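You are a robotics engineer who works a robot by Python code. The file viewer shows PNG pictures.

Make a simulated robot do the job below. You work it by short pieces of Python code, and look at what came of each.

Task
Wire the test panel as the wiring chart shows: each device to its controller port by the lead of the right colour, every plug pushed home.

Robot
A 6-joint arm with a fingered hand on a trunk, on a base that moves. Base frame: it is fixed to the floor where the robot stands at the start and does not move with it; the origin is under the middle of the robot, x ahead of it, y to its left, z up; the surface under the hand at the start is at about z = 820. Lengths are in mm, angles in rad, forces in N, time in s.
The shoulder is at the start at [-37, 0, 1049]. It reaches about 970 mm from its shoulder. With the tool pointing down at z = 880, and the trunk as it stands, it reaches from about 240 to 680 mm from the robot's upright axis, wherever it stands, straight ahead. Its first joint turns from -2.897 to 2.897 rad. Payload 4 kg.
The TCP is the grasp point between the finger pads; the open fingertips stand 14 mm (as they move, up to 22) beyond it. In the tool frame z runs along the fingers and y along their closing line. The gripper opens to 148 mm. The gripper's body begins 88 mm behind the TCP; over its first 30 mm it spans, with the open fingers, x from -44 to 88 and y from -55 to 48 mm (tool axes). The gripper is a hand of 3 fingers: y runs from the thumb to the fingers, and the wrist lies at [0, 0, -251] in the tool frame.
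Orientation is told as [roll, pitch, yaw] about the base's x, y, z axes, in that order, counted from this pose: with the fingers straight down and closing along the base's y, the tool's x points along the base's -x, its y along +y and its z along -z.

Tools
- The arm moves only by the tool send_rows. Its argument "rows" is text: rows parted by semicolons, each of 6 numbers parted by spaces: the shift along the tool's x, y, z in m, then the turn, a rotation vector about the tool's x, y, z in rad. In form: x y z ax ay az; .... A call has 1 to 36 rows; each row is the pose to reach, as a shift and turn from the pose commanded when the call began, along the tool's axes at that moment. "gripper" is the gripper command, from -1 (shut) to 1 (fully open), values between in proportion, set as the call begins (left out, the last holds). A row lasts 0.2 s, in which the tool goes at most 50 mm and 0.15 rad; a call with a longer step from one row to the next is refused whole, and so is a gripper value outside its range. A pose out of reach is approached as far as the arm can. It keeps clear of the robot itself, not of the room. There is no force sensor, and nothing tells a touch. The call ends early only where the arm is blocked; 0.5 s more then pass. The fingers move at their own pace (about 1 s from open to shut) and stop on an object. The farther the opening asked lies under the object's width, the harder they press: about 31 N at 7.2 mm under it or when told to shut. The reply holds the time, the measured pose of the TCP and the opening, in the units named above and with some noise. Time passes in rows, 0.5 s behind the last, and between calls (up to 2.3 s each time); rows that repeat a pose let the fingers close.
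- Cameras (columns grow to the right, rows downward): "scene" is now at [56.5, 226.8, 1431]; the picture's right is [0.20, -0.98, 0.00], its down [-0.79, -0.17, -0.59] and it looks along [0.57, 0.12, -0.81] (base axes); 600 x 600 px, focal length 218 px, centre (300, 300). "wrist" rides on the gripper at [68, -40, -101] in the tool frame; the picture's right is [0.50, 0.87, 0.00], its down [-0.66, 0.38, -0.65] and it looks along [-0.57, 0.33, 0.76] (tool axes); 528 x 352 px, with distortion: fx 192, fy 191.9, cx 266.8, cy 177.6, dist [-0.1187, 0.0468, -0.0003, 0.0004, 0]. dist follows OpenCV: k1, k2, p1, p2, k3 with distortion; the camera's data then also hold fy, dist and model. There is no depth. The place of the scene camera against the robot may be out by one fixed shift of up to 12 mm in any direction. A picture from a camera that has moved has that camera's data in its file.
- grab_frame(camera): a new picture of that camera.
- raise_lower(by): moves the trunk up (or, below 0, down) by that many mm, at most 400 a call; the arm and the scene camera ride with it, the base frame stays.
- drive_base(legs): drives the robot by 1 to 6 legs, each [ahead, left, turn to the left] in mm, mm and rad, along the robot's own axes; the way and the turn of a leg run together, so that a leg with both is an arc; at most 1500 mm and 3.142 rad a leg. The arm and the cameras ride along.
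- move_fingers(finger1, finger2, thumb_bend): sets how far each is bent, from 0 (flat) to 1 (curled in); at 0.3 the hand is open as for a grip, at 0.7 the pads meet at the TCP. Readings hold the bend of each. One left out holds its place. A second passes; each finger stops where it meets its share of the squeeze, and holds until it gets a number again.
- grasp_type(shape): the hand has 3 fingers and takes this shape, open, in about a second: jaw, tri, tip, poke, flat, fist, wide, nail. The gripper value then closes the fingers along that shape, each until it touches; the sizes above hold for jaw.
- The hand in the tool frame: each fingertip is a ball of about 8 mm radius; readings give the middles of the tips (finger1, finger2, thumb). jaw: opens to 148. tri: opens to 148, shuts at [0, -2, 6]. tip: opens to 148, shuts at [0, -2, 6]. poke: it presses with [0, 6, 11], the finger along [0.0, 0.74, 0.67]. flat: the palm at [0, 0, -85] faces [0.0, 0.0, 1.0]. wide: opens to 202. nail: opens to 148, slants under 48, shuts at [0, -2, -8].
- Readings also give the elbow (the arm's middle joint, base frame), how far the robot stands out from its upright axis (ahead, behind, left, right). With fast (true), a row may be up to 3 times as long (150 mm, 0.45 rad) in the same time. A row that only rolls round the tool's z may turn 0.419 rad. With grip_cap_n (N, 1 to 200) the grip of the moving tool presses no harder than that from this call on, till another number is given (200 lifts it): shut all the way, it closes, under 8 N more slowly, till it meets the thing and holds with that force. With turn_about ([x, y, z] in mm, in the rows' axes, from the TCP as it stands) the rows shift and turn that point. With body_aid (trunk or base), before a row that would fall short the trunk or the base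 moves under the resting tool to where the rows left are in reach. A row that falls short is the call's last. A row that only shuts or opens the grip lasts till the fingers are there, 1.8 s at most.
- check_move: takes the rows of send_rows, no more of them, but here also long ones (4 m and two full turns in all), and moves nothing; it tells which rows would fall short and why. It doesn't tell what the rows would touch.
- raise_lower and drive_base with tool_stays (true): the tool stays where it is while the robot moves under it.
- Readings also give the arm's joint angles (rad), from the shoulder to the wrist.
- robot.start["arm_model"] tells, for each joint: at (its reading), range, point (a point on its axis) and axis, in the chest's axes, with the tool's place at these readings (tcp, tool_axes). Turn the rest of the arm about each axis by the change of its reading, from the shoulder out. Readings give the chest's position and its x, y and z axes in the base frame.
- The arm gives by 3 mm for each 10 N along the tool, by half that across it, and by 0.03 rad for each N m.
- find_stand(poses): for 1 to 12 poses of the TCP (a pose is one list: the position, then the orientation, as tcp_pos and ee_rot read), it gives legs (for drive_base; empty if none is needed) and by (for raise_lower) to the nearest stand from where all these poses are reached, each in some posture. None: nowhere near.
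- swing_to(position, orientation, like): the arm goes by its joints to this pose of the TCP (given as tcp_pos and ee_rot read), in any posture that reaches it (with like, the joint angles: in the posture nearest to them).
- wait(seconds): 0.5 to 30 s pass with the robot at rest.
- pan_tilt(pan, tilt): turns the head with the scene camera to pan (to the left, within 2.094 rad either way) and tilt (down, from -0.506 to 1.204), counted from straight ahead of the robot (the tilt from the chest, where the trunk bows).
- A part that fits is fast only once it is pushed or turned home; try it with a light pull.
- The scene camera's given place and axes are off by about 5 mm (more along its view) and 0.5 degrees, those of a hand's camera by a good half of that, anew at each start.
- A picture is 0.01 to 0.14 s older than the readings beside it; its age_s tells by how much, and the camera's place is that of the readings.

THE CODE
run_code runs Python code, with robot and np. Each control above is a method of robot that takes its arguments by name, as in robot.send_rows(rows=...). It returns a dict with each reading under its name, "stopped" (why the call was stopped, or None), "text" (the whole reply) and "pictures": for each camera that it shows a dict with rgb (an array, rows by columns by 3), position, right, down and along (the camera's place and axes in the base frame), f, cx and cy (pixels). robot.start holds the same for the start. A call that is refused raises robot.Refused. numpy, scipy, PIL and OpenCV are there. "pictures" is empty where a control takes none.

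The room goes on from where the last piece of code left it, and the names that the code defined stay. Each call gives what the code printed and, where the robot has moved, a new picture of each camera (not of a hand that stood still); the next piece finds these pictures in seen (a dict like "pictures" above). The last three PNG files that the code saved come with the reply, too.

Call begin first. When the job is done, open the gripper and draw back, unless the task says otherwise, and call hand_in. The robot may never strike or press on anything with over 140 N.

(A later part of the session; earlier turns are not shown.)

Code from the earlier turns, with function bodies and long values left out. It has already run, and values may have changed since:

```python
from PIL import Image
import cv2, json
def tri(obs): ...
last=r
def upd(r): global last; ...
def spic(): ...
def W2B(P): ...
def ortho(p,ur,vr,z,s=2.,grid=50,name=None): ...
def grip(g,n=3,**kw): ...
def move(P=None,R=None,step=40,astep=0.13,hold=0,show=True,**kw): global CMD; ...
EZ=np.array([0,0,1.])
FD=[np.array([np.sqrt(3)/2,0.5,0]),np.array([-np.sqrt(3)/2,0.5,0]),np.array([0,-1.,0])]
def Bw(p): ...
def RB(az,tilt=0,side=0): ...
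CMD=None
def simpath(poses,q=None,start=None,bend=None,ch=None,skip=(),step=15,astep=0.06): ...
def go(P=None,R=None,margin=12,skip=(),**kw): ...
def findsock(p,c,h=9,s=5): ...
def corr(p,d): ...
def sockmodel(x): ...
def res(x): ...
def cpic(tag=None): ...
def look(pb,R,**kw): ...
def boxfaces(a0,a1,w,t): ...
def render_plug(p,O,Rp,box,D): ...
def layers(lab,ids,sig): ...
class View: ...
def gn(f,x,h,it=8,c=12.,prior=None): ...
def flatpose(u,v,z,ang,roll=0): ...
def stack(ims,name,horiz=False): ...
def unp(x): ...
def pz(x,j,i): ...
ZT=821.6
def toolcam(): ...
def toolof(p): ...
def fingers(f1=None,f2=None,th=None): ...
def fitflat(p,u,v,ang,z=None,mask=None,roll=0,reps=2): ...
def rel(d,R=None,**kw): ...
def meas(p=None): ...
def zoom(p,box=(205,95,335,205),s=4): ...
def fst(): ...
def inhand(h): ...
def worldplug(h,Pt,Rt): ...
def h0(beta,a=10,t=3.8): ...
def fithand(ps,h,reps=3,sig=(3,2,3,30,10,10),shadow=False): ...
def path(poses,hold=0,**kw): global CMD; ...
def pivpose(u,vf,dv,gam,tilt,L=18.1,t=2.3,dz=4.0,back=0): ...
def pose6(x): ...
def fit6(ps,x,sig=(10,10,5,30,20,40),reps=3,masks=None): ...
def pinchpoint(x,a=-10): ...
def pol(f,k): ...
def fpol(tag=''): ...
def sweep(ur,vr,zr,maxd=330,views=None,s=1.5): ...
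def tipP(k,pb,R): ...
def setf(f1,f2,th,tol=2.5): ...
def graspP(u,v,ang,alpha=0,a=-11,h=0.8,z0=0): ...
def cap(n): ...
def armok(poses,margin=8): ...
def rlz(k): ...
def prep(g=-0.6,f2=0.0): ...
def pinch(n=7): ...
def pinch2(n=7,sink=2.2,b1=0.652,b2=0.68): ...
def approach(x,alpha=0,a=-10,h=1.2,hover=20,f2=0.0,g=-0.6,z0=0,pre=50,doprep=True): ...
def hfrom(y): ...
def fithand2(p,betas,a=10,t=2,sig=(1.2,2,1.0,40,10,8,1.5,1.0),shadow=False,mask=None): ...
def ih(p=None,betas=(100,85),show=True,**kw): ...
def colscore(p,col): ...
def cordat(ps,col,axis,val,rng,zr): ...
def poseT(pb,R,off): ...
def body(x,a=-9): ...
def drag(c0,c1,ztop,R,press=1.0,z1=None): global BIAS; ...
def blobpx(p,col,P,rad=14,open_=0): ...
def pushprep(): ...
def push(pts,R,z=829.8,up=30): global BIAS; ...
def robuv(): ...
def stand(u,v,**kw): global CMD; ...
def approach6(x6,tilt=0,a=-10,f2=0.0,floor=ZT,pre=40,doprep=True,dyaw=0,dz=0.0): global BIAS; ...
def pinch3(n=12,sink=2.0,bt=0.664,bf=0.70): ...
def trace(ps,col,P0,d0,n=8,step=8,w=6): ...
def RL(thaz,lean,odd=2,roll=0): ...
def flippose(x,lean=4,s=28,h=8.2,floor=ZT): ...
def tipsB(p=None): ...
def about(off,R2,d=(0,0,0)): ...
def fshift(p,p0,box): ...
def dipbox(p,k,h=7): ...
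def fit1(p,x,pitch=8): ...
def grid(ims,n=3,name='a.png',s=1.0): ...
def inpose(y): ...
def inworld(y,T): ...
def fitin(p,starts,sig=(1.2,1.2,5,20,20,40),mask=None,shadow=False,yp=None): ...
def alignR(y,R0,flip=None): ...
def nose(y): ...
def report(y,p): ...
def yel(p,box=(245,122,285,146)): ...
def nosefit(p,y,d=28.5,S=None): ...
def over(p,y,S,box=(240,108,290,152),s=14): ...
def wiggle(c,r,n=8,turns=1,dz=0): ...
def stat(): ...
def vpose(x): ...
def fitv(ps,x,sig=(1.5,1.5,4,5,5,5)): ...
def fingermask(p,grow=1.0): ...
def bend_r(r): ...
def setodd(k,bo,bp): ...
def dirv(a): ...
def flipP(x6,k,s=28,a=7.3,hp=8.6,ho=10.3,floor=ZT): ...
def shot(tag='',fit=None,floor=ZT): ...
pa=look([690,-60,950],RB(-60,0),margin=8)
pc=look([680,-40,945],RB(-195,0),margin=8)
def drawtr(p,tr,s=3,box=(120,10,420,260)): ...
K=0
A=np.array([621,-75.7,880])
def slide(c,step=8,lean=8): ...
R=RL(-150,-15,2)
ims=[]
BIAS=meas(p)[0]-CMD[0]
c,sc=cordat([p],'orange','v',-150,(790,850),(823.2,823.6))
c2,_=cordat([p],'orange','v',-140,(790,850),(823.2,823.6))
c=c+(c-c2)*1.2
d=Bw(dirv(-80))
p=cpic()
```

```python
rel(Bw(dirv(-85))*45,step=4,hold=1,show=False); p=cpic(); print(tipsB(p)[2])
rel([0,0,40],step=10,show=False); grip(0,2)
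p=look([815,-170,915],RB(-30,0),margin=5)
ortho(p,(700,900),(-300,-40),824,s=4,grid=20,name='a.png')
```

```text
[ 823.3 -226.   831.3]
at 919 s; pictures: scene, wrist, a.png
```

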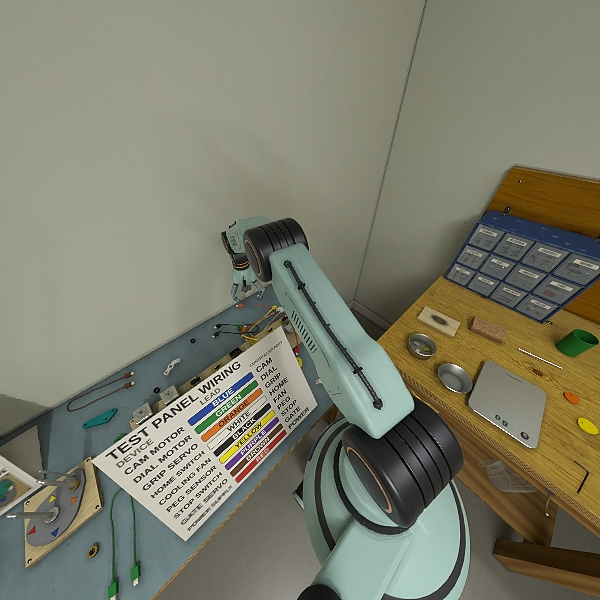

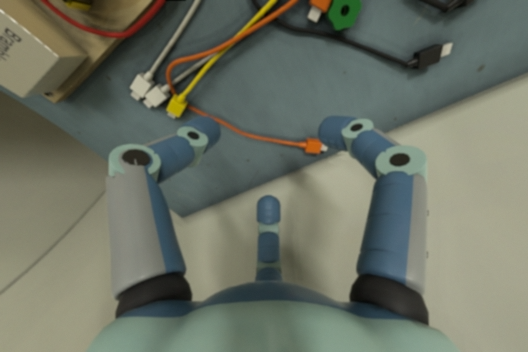

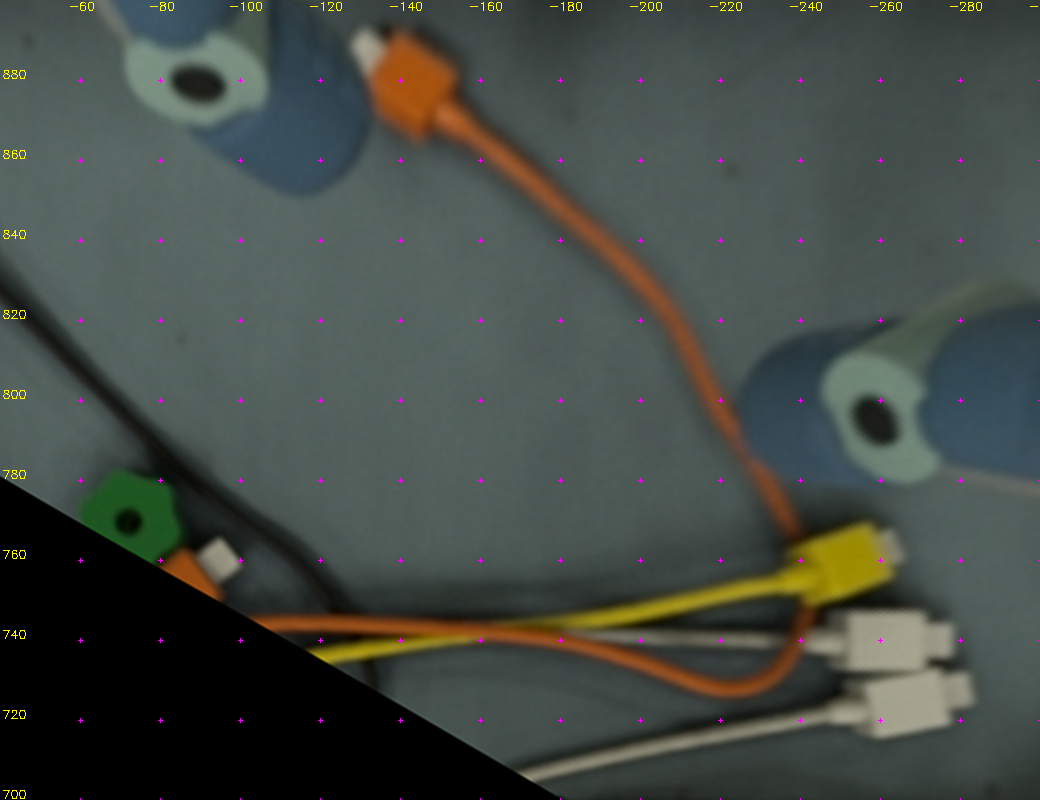

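```python
def dragcord(c,d,thaz,k=2,floor=ZT,h=9.3):
    global BIAS
    R=RL(thaz,-15,k); grip(-0.7,3,grip_cap_n=200)
    go(tipP(k,[*c,floor+45],R),R,show=False,margin=8); go(tipP(k,[*c,floor+20],R),R,step=15,hold=2,show=False,margin=6); BIAS=meas()[0]-CMD[0]
    go(tipP(k,[*c,floor+h],R),R,step=4,hold=2,show=False,margin=-3); print('tip',np.round(tipsB()[k]-[0,0,floor],1))
    for dd in d: go(CMD[0]+Bw([*dd,0]),step=4,show=False,margin=-3)
    rel([0,0,35],step=10,show=False)
c,_=cordat([p],'orange','v',-195,(800,870),(823.2,823.6)); print(c)
dragcord(c[:2],[(-24,12)],-150)
grip(-0.2,2); p=look([815,-150,905],RB(-60,0),margin=5)
ortho(p,(700,900),(-300,-40),824,s=4,grid=20,name='a.png')
```

```text
[ 835.5 -195.   823.2]
Traceback (most recent call last):
  File "code134", line 9, in <module>
    dragcord(c[:2],[(-24,12)],-150)
    ~~~~~~~~^^^^^^^^^^^^^^^^^^^^^^^
  File "code134", line 4, in dragcord
    go(tipP(k,[*c,floor+45],R),R,show=False,margin=8); go(tipP(k,[*c,floor+20],R),R,step=15,hold=2,show=False,margin=6); BIAS=meas()[0]-CMD[0]
    ~~^^^^^^^^^^^^^^^^^^^^^^^^^^^^^^^^^^^^^^^^^^^^^^^
  File "code23", line 17, in go
    if not s['ok'] or s['clear'][0]<margin: raise RuntimeError('path check: %s'%s)
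                                            ^^^^^^^^^^^^^^^^^^^^^^^^^^^^^^^^^^^^^^
RuntimeError: path check: {'ok': np.True_, 'why': '', 'q': array([ 0.3,  1.1,  0. ,  1.1,  0.3,  0.8, -1. ]), 'clear': (4.6, 'wall', 'finger'), 'jm': np.float64(0.98), 'dq': np.float64(0.07)}
at 921 s; pictures: scene, wrist
```

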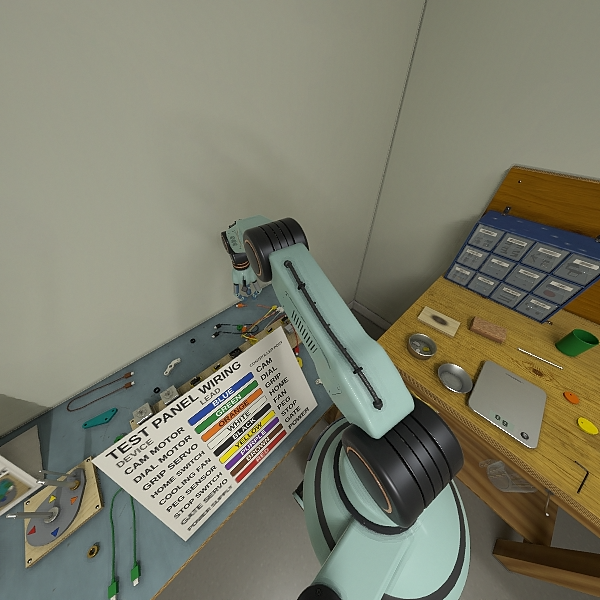

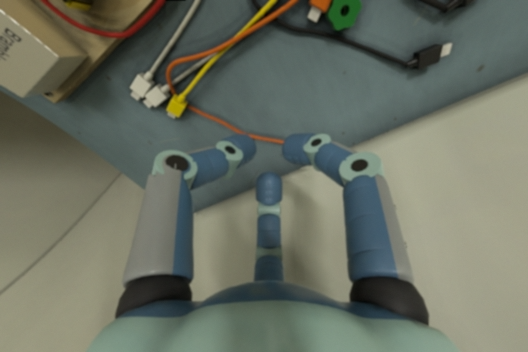

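```python
dragcord([830,-199.5],[(-22,14)],-175)
grip(-0.2,2); p=look([810,-150,905],RB(-60,0),margin=5)
ortho(p,(700,900),(-300,-40),824,s=4,grid=20,name='a.png')
```

```text
tip [ 829.1 -199.2    9.5]
at 930 s; pictures: scene, wrist, a.png
```

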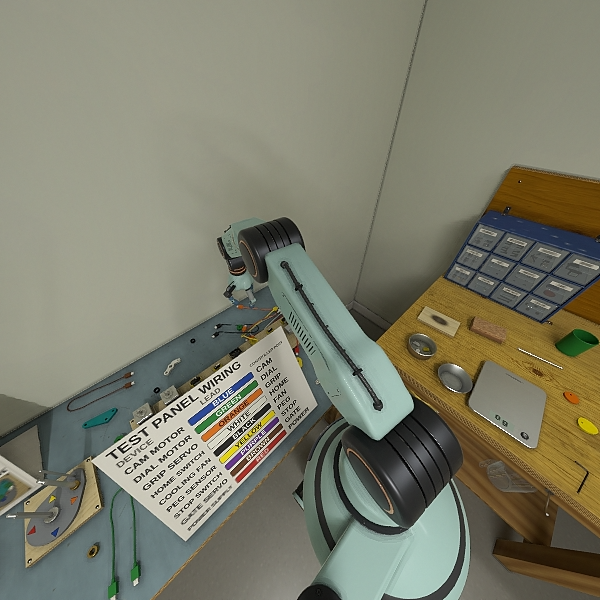

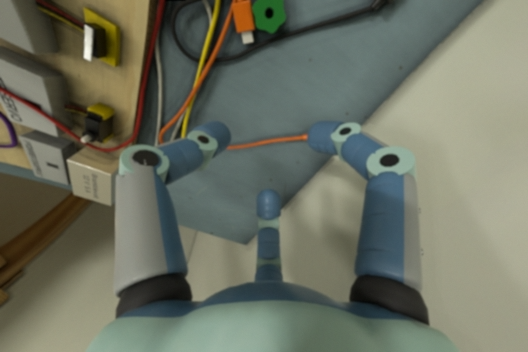

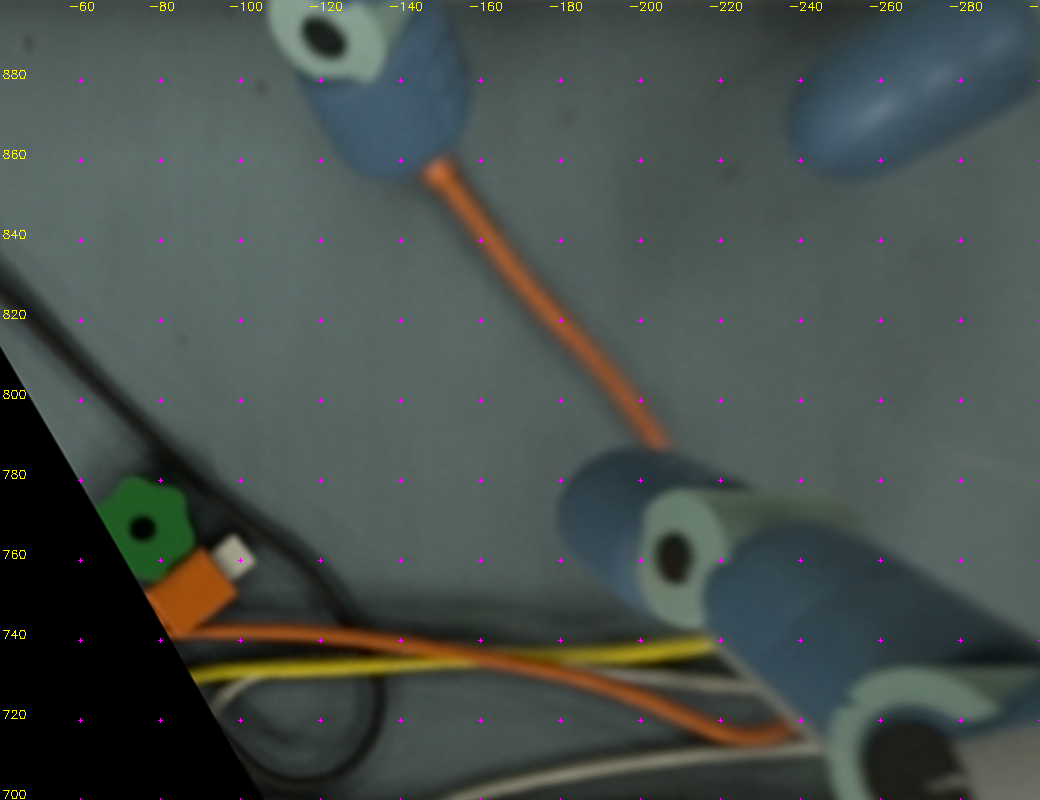

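```python
def dragcord(c,d,thaz,k=2,floor=ZT,h=9.3,lean=-15,g=-0.7):
    global BIAS
    R=RL(thaz,lean,k); grip(g,3,grip_cap_n=200)
    go(tipP(k,[*c,floor+45],R),R,show=False,margin=5); go(tipP(k,[*c,floor+20],R),R,step=15,hold=2,show=False,margin=4); BIAS=meas()[0]-CMD[0]
    go(tipP(k,[*c,floor+h],R),R,step=4,hold=2,show=False,margin=-3); print('tip',np.round(tipsB()[k]-[0,0,floor],1))
    for dd in d: go(CMD[0]+Bw([*dd,0]),step=4,show=False,margin=-3)
    rel([0,0,35],step=10,show=False)
c,_=cordat([p],'orange','v',-157,(820,856),(823.2,823.6)); print(c)
dragcord(c[:2],[(-38,26)],180,lean=-22,g=-0.75)
grip(0.2,2); p=look([790,-170,915],RB(-40,0),margin=5)
ortho(p,(690,900),(-300,-40),824,s=4,grid=20,name='a.png')
```

```text
[ 848.5 -157.   823.2]
tip [ 848.  -157.1   10.1]
at 941 s; pictures: scene, wrist, a.png
```

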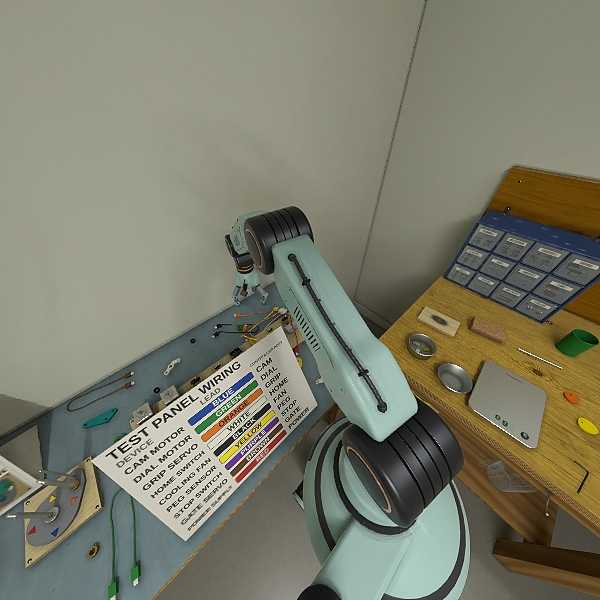

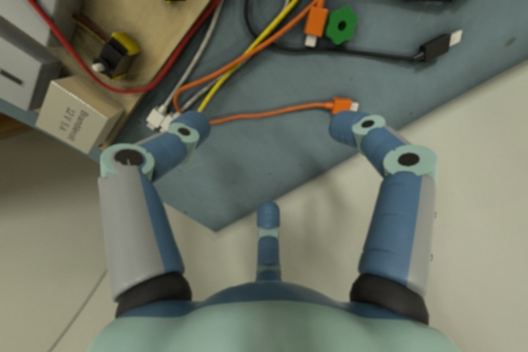

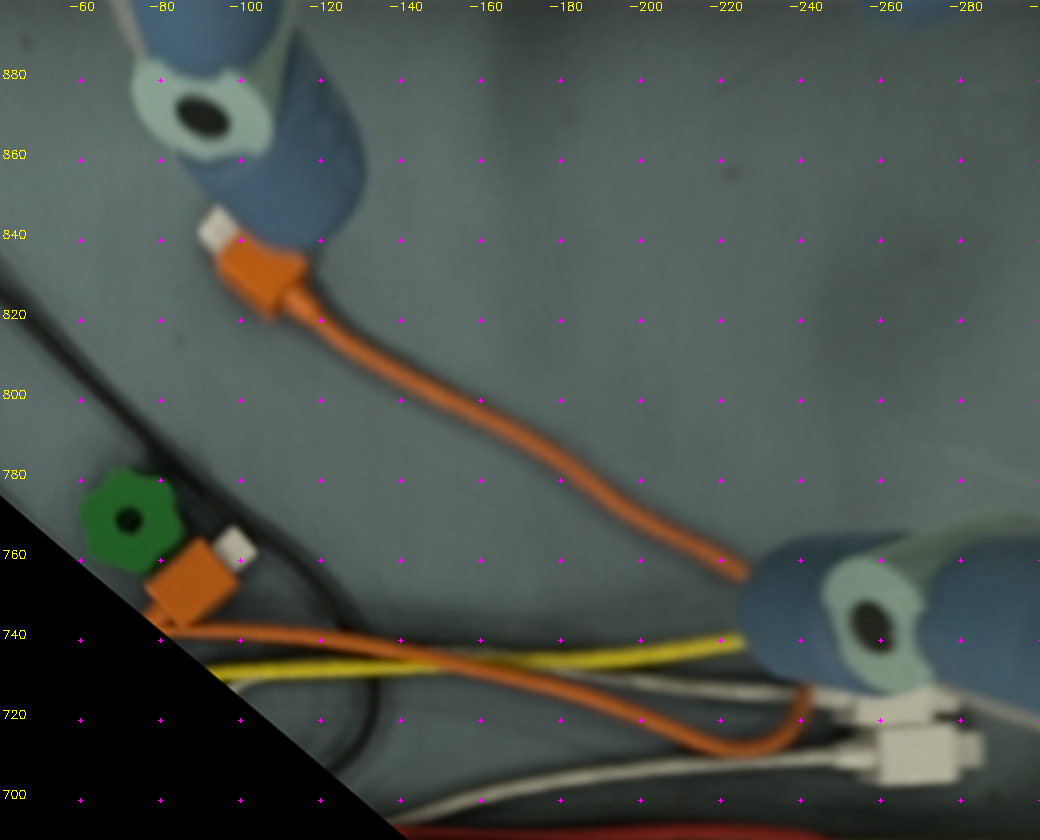

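```python
def x6of(x,floor=ZT): return np.array([x[0],x[1],floor+4.3,x[2],0,0])
def hoverfit(x,k,floor=ZT,s=28,a=8.2,hp=7.8,ho=10.4,pre=60,bp=0.665):
    global BIAS
    P,R,bo,lean=flipP(x6of(x,floor),k,s,a,hp,ho,floor)
    go(P+[0,0,pre],R,show=False,margin=5); grip(-0.65,3,grip_cap_n=200); setodd(k,bo,bp)
    go(P+[0,0,32],R,hold=2,show=False,margin=4); p=cpic()
    x2,e,im=fitflat(p,*x,z=floor+4.3,mask=fingermask(p),reps=3); print('fit',np.round(x2,1),round(e,1)); ims.append(cv2.resize(im[:,:im.shape[1]//2],(550,450)))
    P,R,bo,lean=flipP(x6of(x2,floor),k,s,a,hp,ho,floor)
    Pt,Rt=toolof(p); d=P-Pt; d[2]=P[2]-meas(p)[0][2]
    go(CMD[0]+d+[0,0,7],R,step=10,hold=2,show=False,margin=-2); return x2,P
def pressdown(x2,P,floor=ZT):
    p=cpic(); Pt=meas(p)[0]; d=P-Pt; print('resid',np.round(W2B(d),1)); 
    rel([d[0]*0.6,d[1]*0.6,d[2]],step=1.5,hold=2,show=False,grip_cap_n=10); return shot('down',x6of(x2,floor),floor)
x,e,im=fitflat(p,837,-99,48,mask=fingermask(p)); print(x,e)
K=0; ims=[]
x2,P=hoverfit(x,K); p=pressdown(x2,P)
setodd(K,None,0.69); shot('pair',x6of(x2)); print(last['fingertips'])
grid(ims,3)
```

```text
[836.8 -98.   50.6] 9.842304784203893
fit [837.7 -98.6  48.7] 6.4
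resid [-0.2  0.7 -9. ]
down [10.8  8.6  8.1] [0.57, 0.66, 0.67] [ 836.7 -100.8  825.4   50.7   16.4    2.3]
pair [8.6 7.3 8.3] [0.57, 0.7, 0.67] [ 834.  -101.3  825.8   41.4   28.7    4.1]
[[27.6, 15.3, 7.0], [-7.9, 3.2, 5.6], [1.0, -12.2, 4.6]]
at 951 s; pictures: scene, wrist, a.png
```

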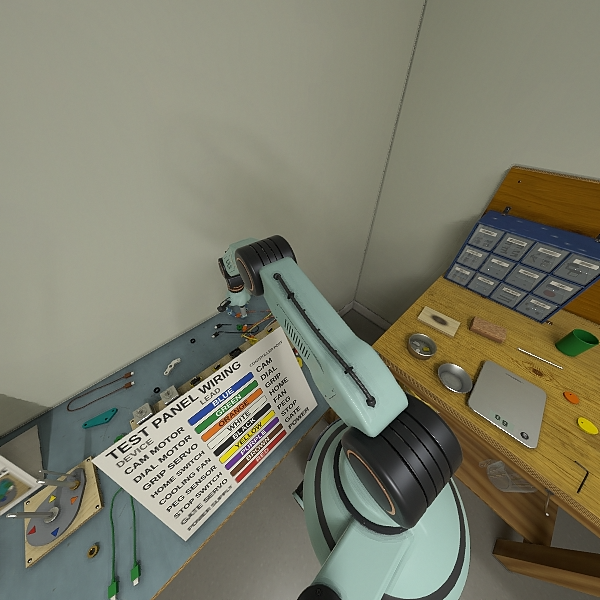

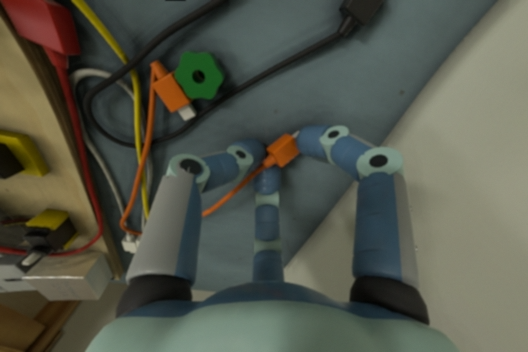

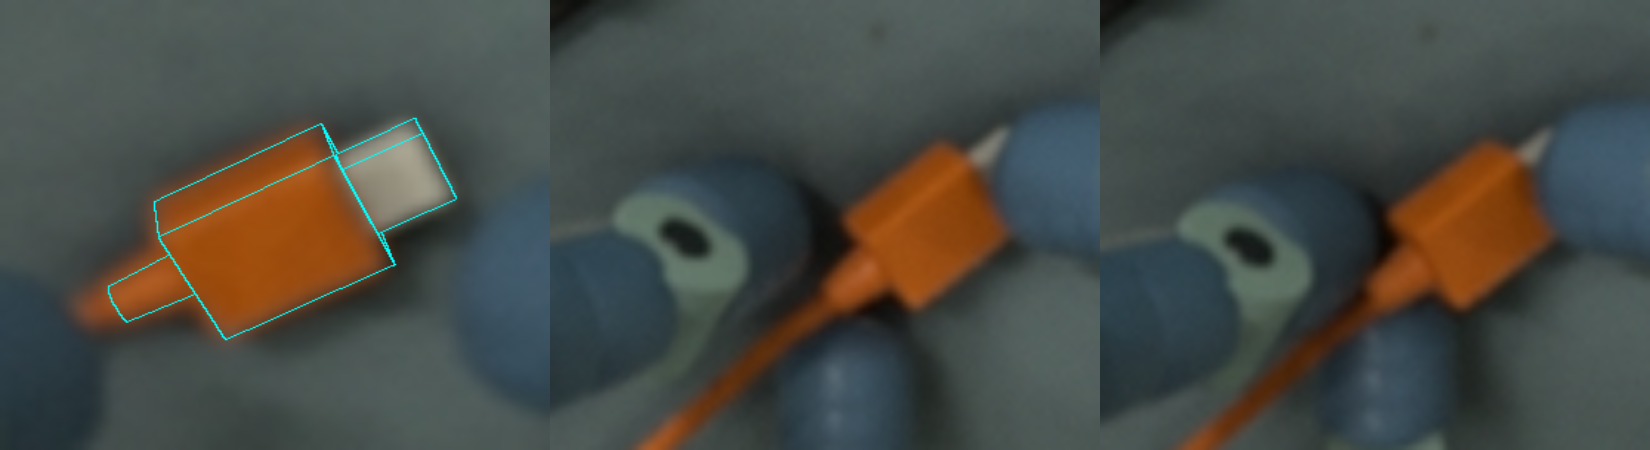

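```python
def pairgap(k):
    f=np.array(last['fingertips']); a,b=[f[i] for i in range(3) if i!=k]; return round(float(np.linalg.norm(a-b)),1)
def scoop1(x2,k):
    m=-FD[k]*4.7+EZ*6
    move(*about(m,RL(x2[2],10,k),(0,0,2)),astep=0.04,step=2,hold=1,show=False); setodd(k,None,0.695); shot('10 gap %s'%pairgap(k))
    move(*about(m,RL(x2[2],26,k),(0,0,4)),astep=0.05,step=2,show=False)
    dn=Bw(dirv(x2[2])); rel(dn*2+[0,0,6],step=2,show=False); setodd(k,0.63,None); shot('a gap %s'%pairgap(k))
def scoop2(x2,k):
    dn=Bw(dirv(x2[2]))
    rel(dn*3+[0,0,6],step=2,show=False); setodd(k,0.665,None)
    rel(dn*3+[0,0,4],step=2,show=False); setodd(k,0.69,None); shot('b')
    fingers(0.705,0.705,0.705); upd(robot.wait(seconds=0.5))
    rel([0,0,12],step=3,show=False,grip_cap_n=25); fingers(0.71,0.71,0.71)
    move(*about([0,0,6],RL(x2[2],8,k),(0,0,20)),astep=0.06,hold=2,show=False); return shot('held')
ims=[]; scoop1(x2,K); p=scoop2(x2,K); print(last['fingertips']); grid(ims,2)
```

```text
10 gap 16.3 [15.8  8.4  8.2] [0.57, 0.69, 0.69] 
a gap 18.0 [30.1 18.2 18.4] [0.63, 0.69, 0.69] 
b [34.8 27.  27.1] [0.63, 0.69, 0.69] 
held [64.2 64.2 65.3] [0.68, 0.71, 0.7] 
[[7.7, 7.1, 6.8], [-6.5, 3.7, 4.8], [0.7, -5.4, 3.9]]
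at 967 s; pictures: scene, wrist, a.png
```

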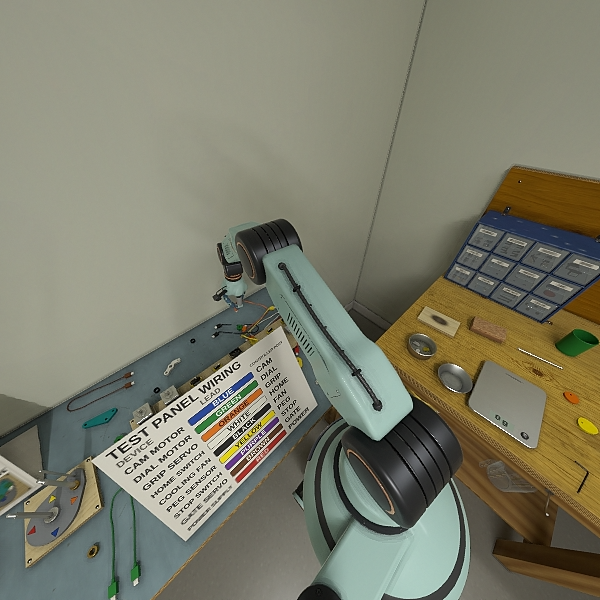

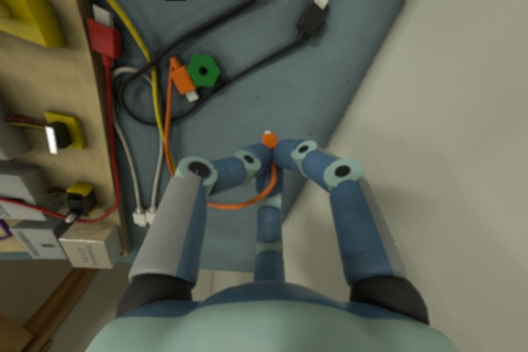

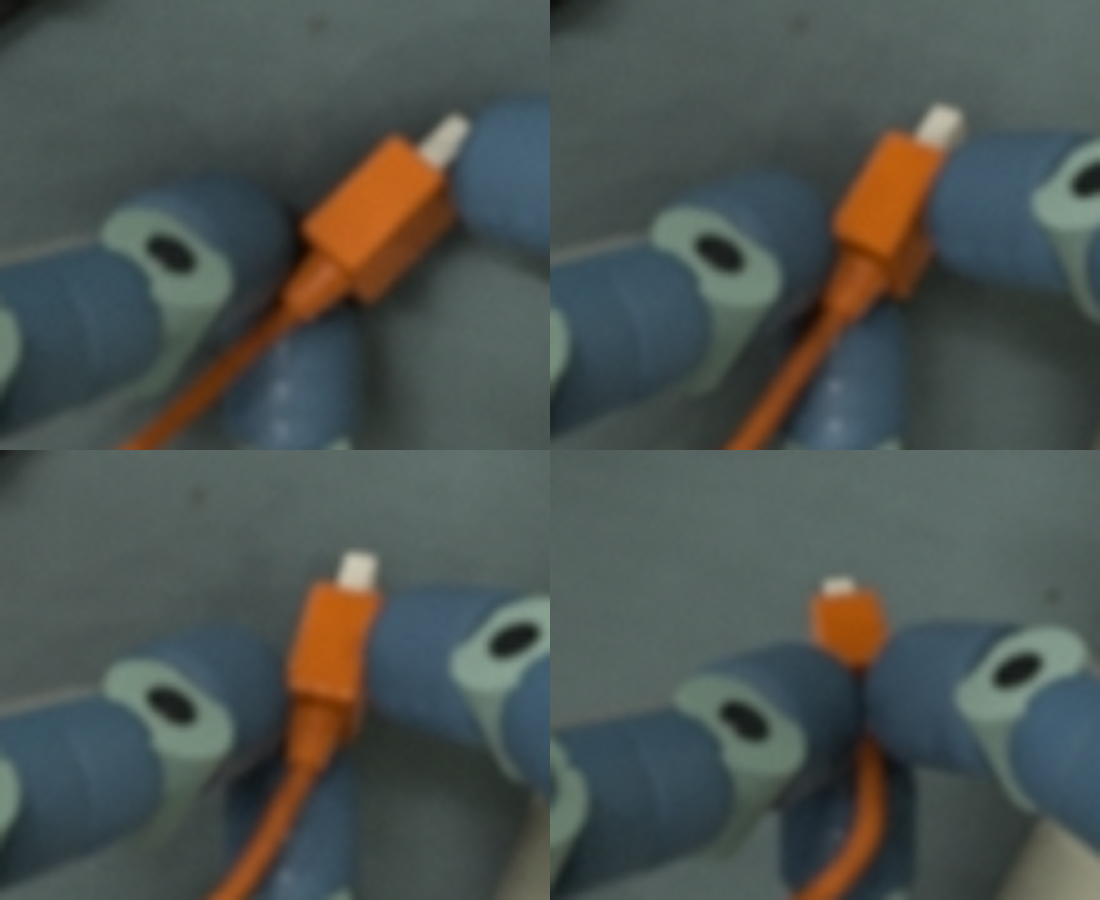

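```python
y,e,im,al=fitin(p,[[0,0,d,5,-3,t] for t in (-50,-25,0,25) for d in (25,29)],sig=(0.8,0.8,4,15,15,40)); print(al[:4]); stack([cv2.resize(im,None,fx=2,fy=2)],'b.png')
R=CMD[1]; ims=[]
for c in ([800,-160,930],[775,-215,1010],[750,-200,1080],[740,-150,1150]):
    go(poseT(c,R,[0,0,6]),R,step=14,hold=1,show=False); ims.append(cv2.resize(cpic()['rgb'][0:220,100:430],None,fx=2.5,fy=2.5,interpolation=cv2.INTER_CUBIC))
grid(ims,2)
```

```text
[(np.float64(5.6), [1.4, 1.2, 22.4, 0.7, -7.6, -26.3]), (np.float64(5.6), [1.3, 1.0, 21.4, 2.2, -8.5, -25.8]), (np.float64(6.8), [1.3, 1.6, 24.8, -0.6, -4.4, -40.5]), (np.float64(12.0), [-0.3, 2.0, 43.1, -6.6, 1.8, 45.7])]
at 975 s; pictures: scene, wrist, b.png, a.png
```

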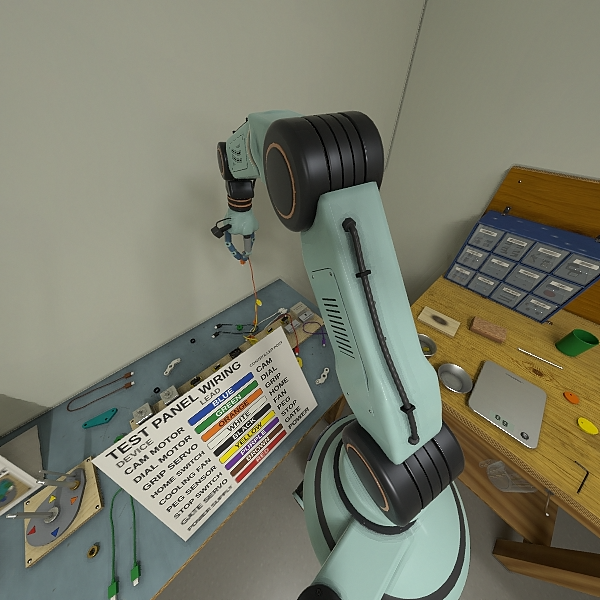

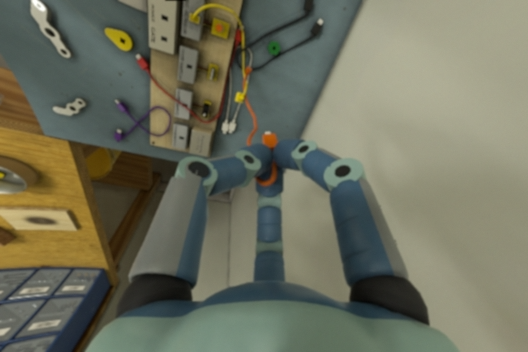

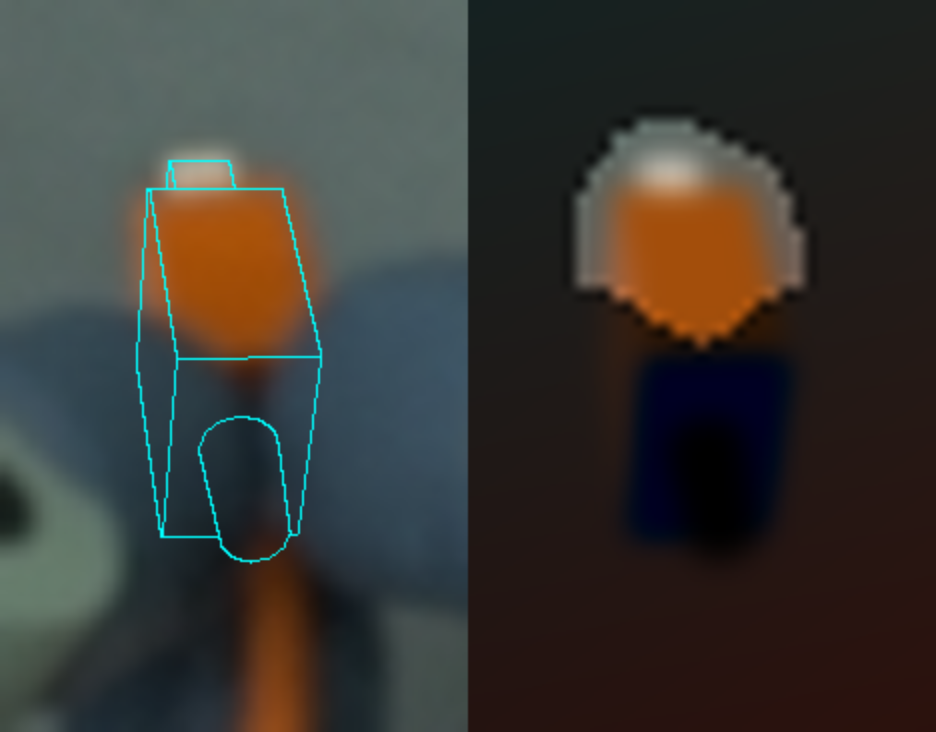

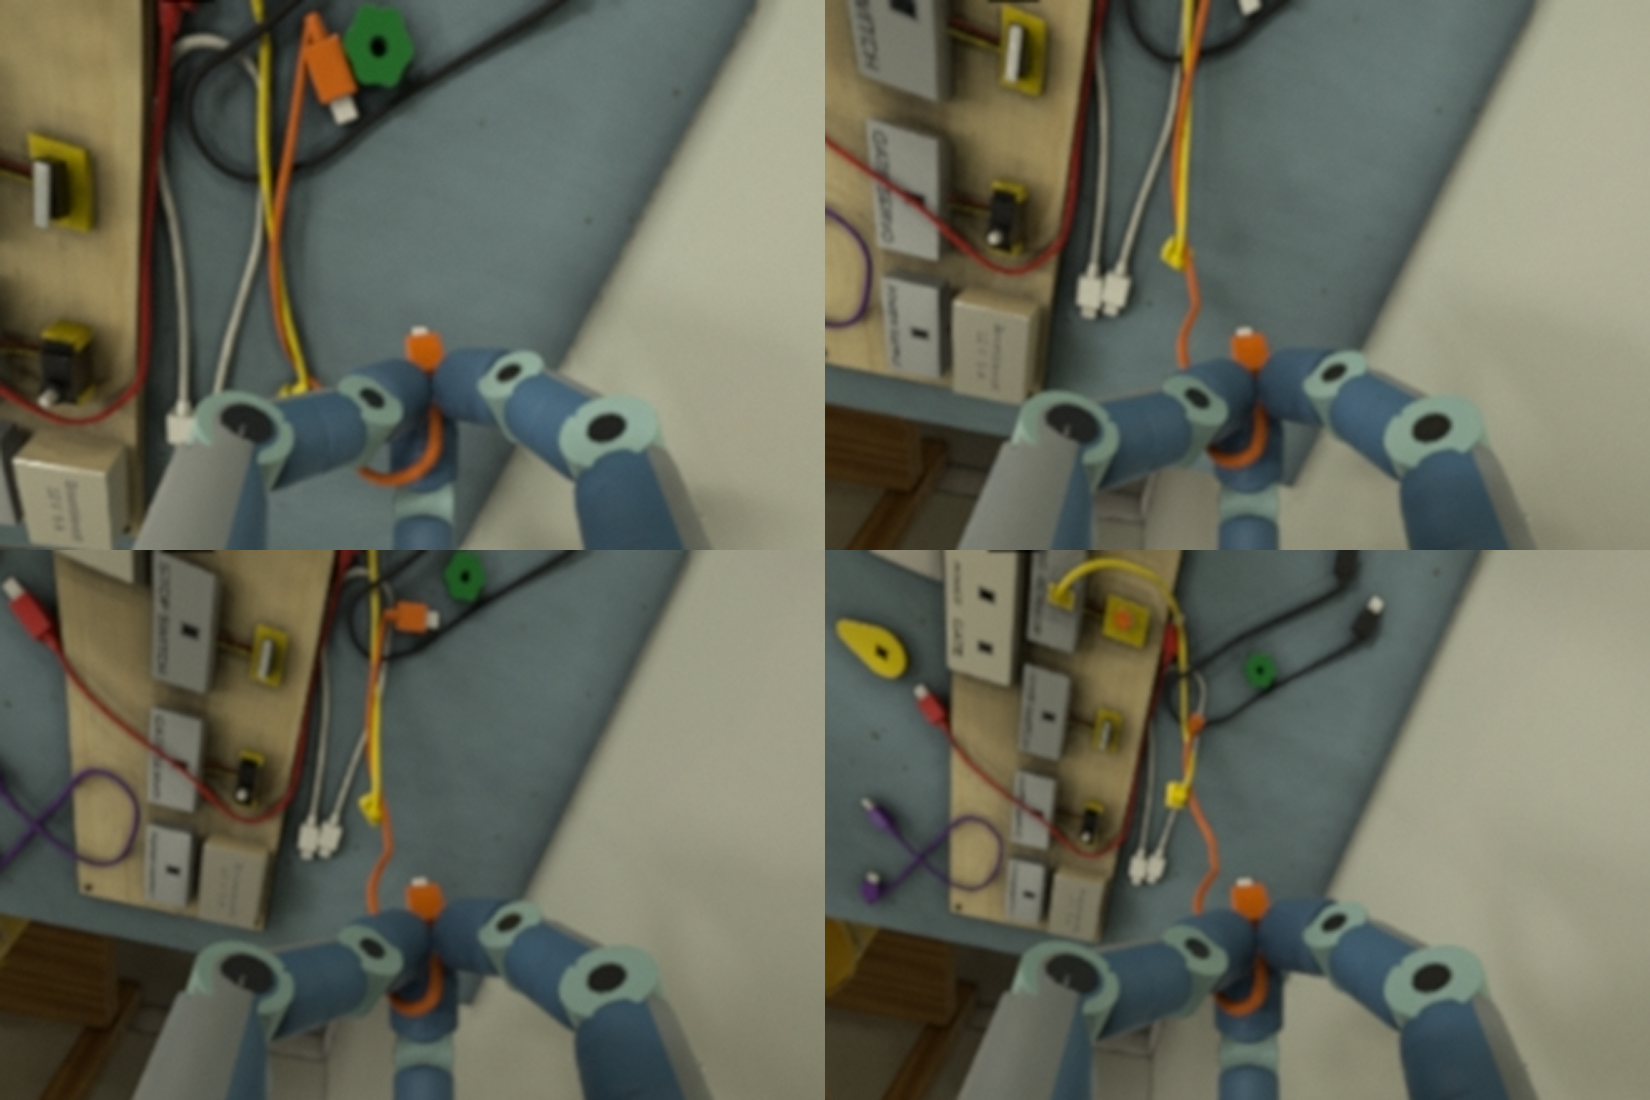

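```python
s=spic(); p=cpic()
a=cv2.resize(s['rgb'][240:350,215:295],None,fx=9,fy=9,interpolation=cv2.INTER_CUBIC)
b=zoom(p,(205,20,295,130),9)
stack([a,b],'a.png',True)
print(W2B(tri([(s,258,302),(p,240,97)])[0]) if True else '')
```

```text
[ 719.1 -156.7  973.8]
at 978 s; pictures: a.png
```

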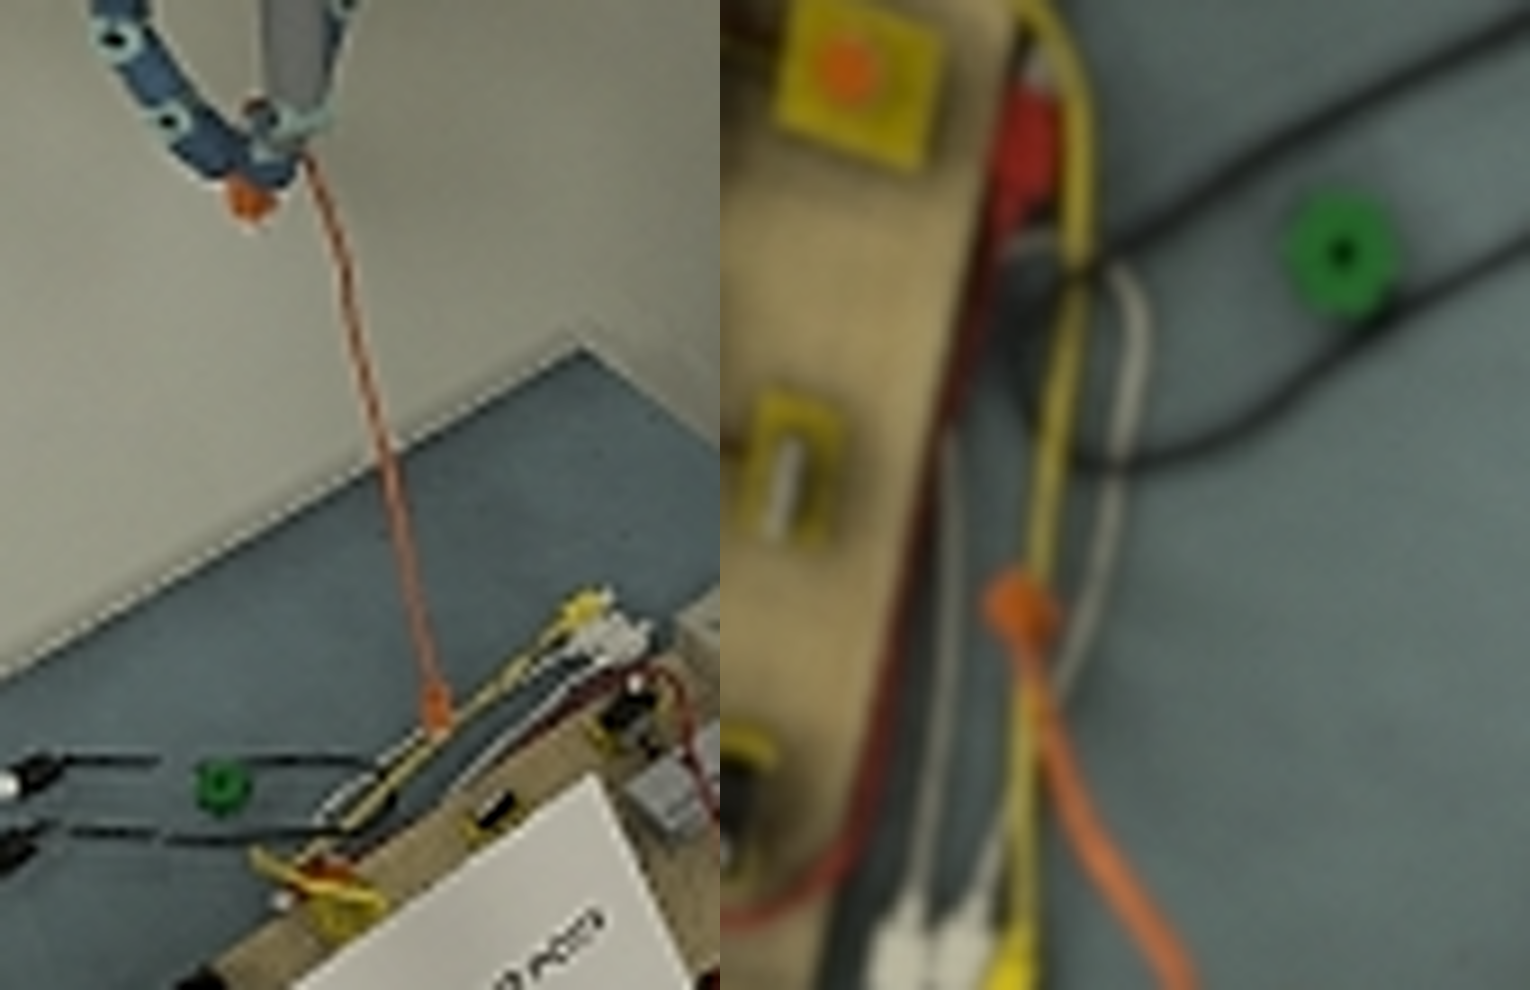

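```python
R=CMD[1]
go(poseT([750,-140,1200],R,[0,0,6]),R,step=12,show=False)
R2=RL(90,5,0)
go(poseT([765,125,1200],R2,[0,0,6]),R2,step=12,hold=8,show=False)
s=spic(); p=cpic()
Image.fromarray(cv2.resize(s['rgb'][200:420,100:300],None,fx=5,fy=5,interpolation=cv2.INTER_CUBIC)).save('a.png')
Image.fromarray(zoom(p,(150,0,400,200),5)).save('b.png')
```

```text
at 987 s; pictures: scene, wrist, a.png, b.png
```

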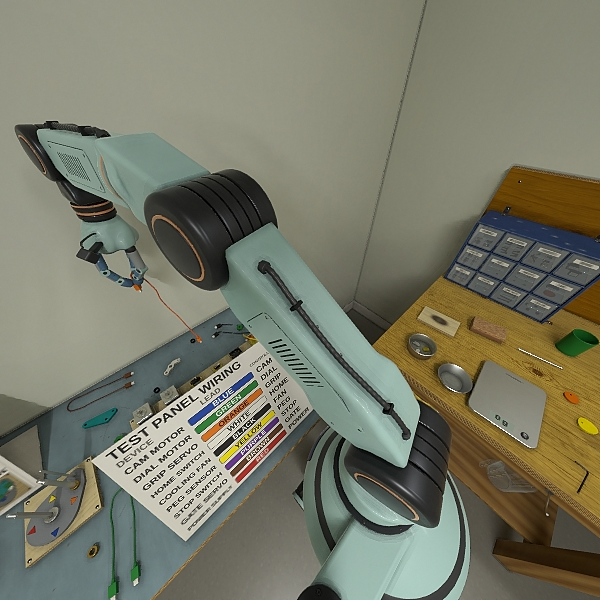

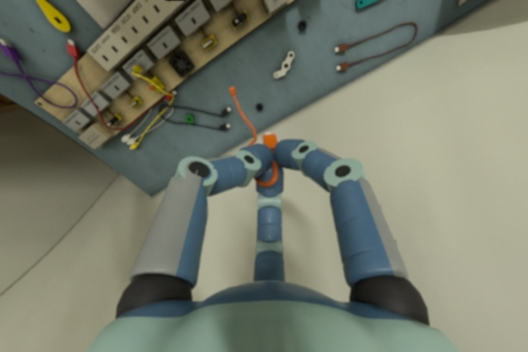

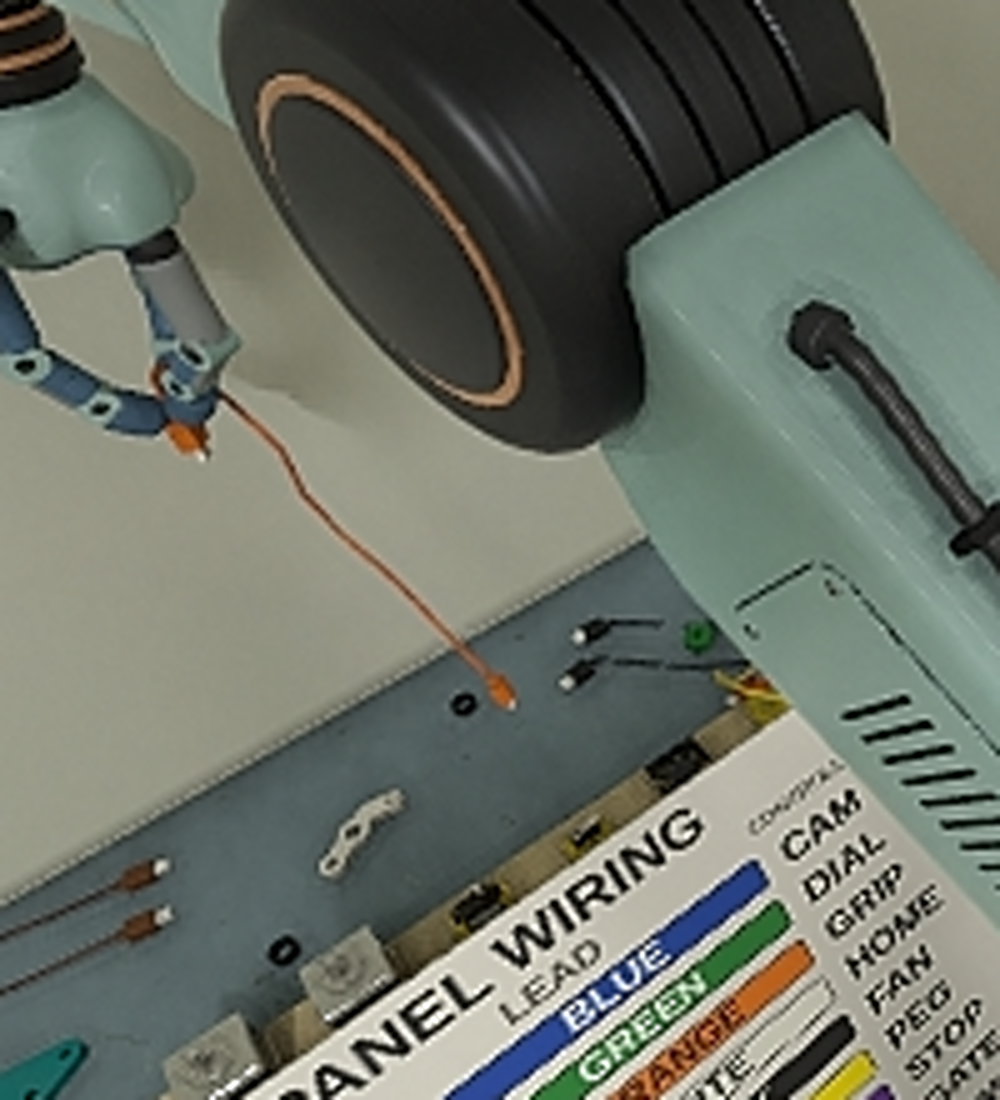

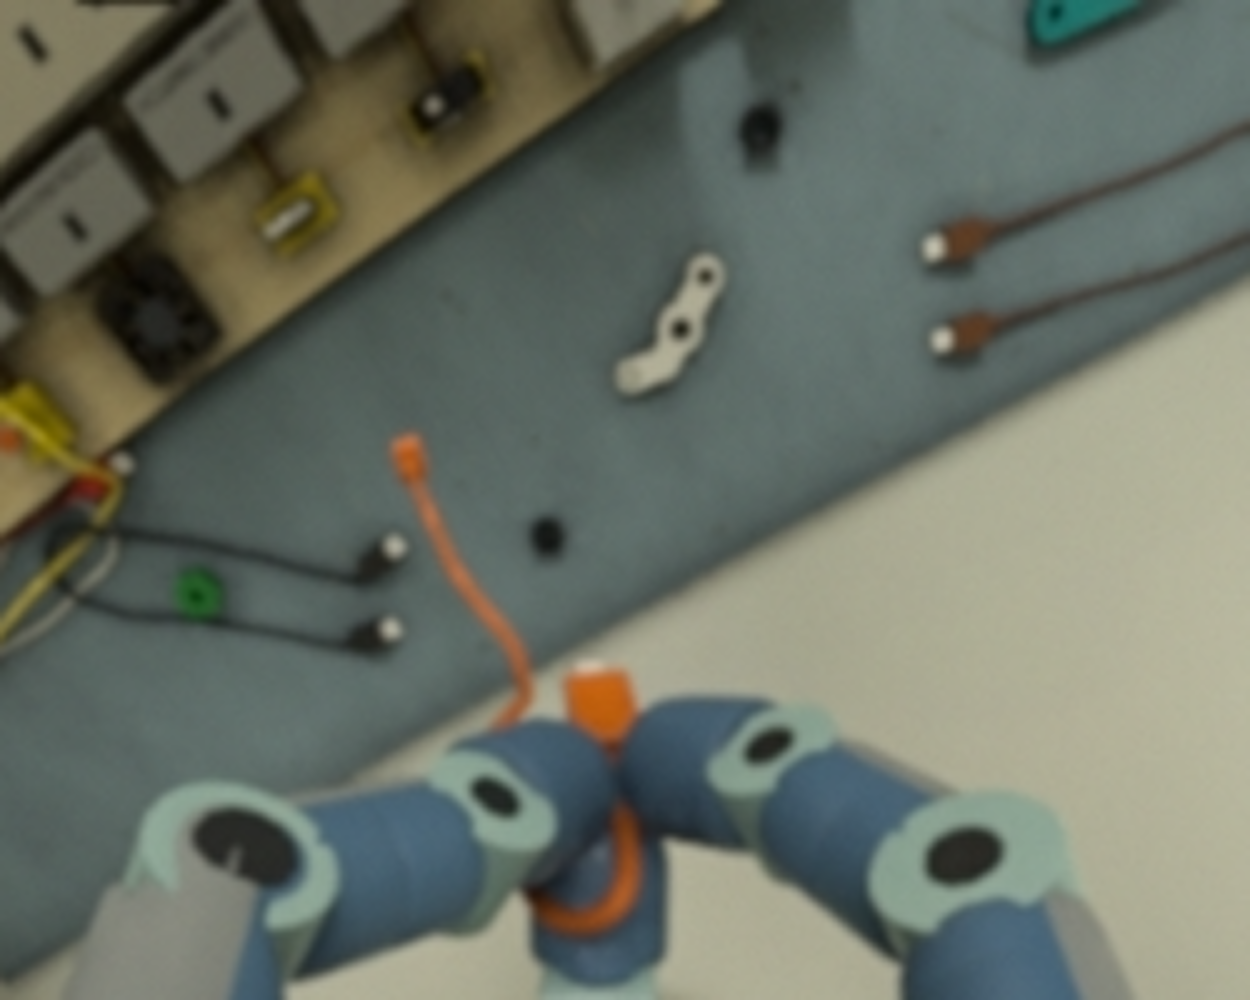

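```python
h=W2B(tri([(s,200,338.5),(p,231.5,91)])[0]); print(h)
R=CMD[1]; c0=np.array([765,125,1200.]); off=h-c0; print(off)
zt=1200-(h[2]-14-ZT); sp=np.array([755,125])-off[:2]; ims=[]
def via(c,R=None,step=8,pic=True,hold=1,margin=8):
    R=CMD[1] if R is None else R
    go(poseT(c,R,[0,0,6]),R,step=step,astep=0.07,hold=hold,show=False,margin=margin)
    if pic: p=cpic(); ims.append(cv2.resize(p['rgb'][0:220,100:430],None,fx=1.8,fy=1.8,interpolation=cv2.INTER_CUBIC)); return p
via([*sp,zt+15],hold=5,pic=False); via([sp[0],sp[1]-5,zt-4],step=5)
via([sp[0]-3,sp[1]-45,zt-35]); via([sp[0]-8,sp[1]-110,zt-105])
via([700,30,985]); via([650,110,950]); p=via([621,165,925],RL(90,0,0))
grid(ims,3)
```

```text
[758.7  70.7 919.7]
[  -6.3  -54.3 -280.3]
at 1006 s; pictures: scene, wrist, a.png
```

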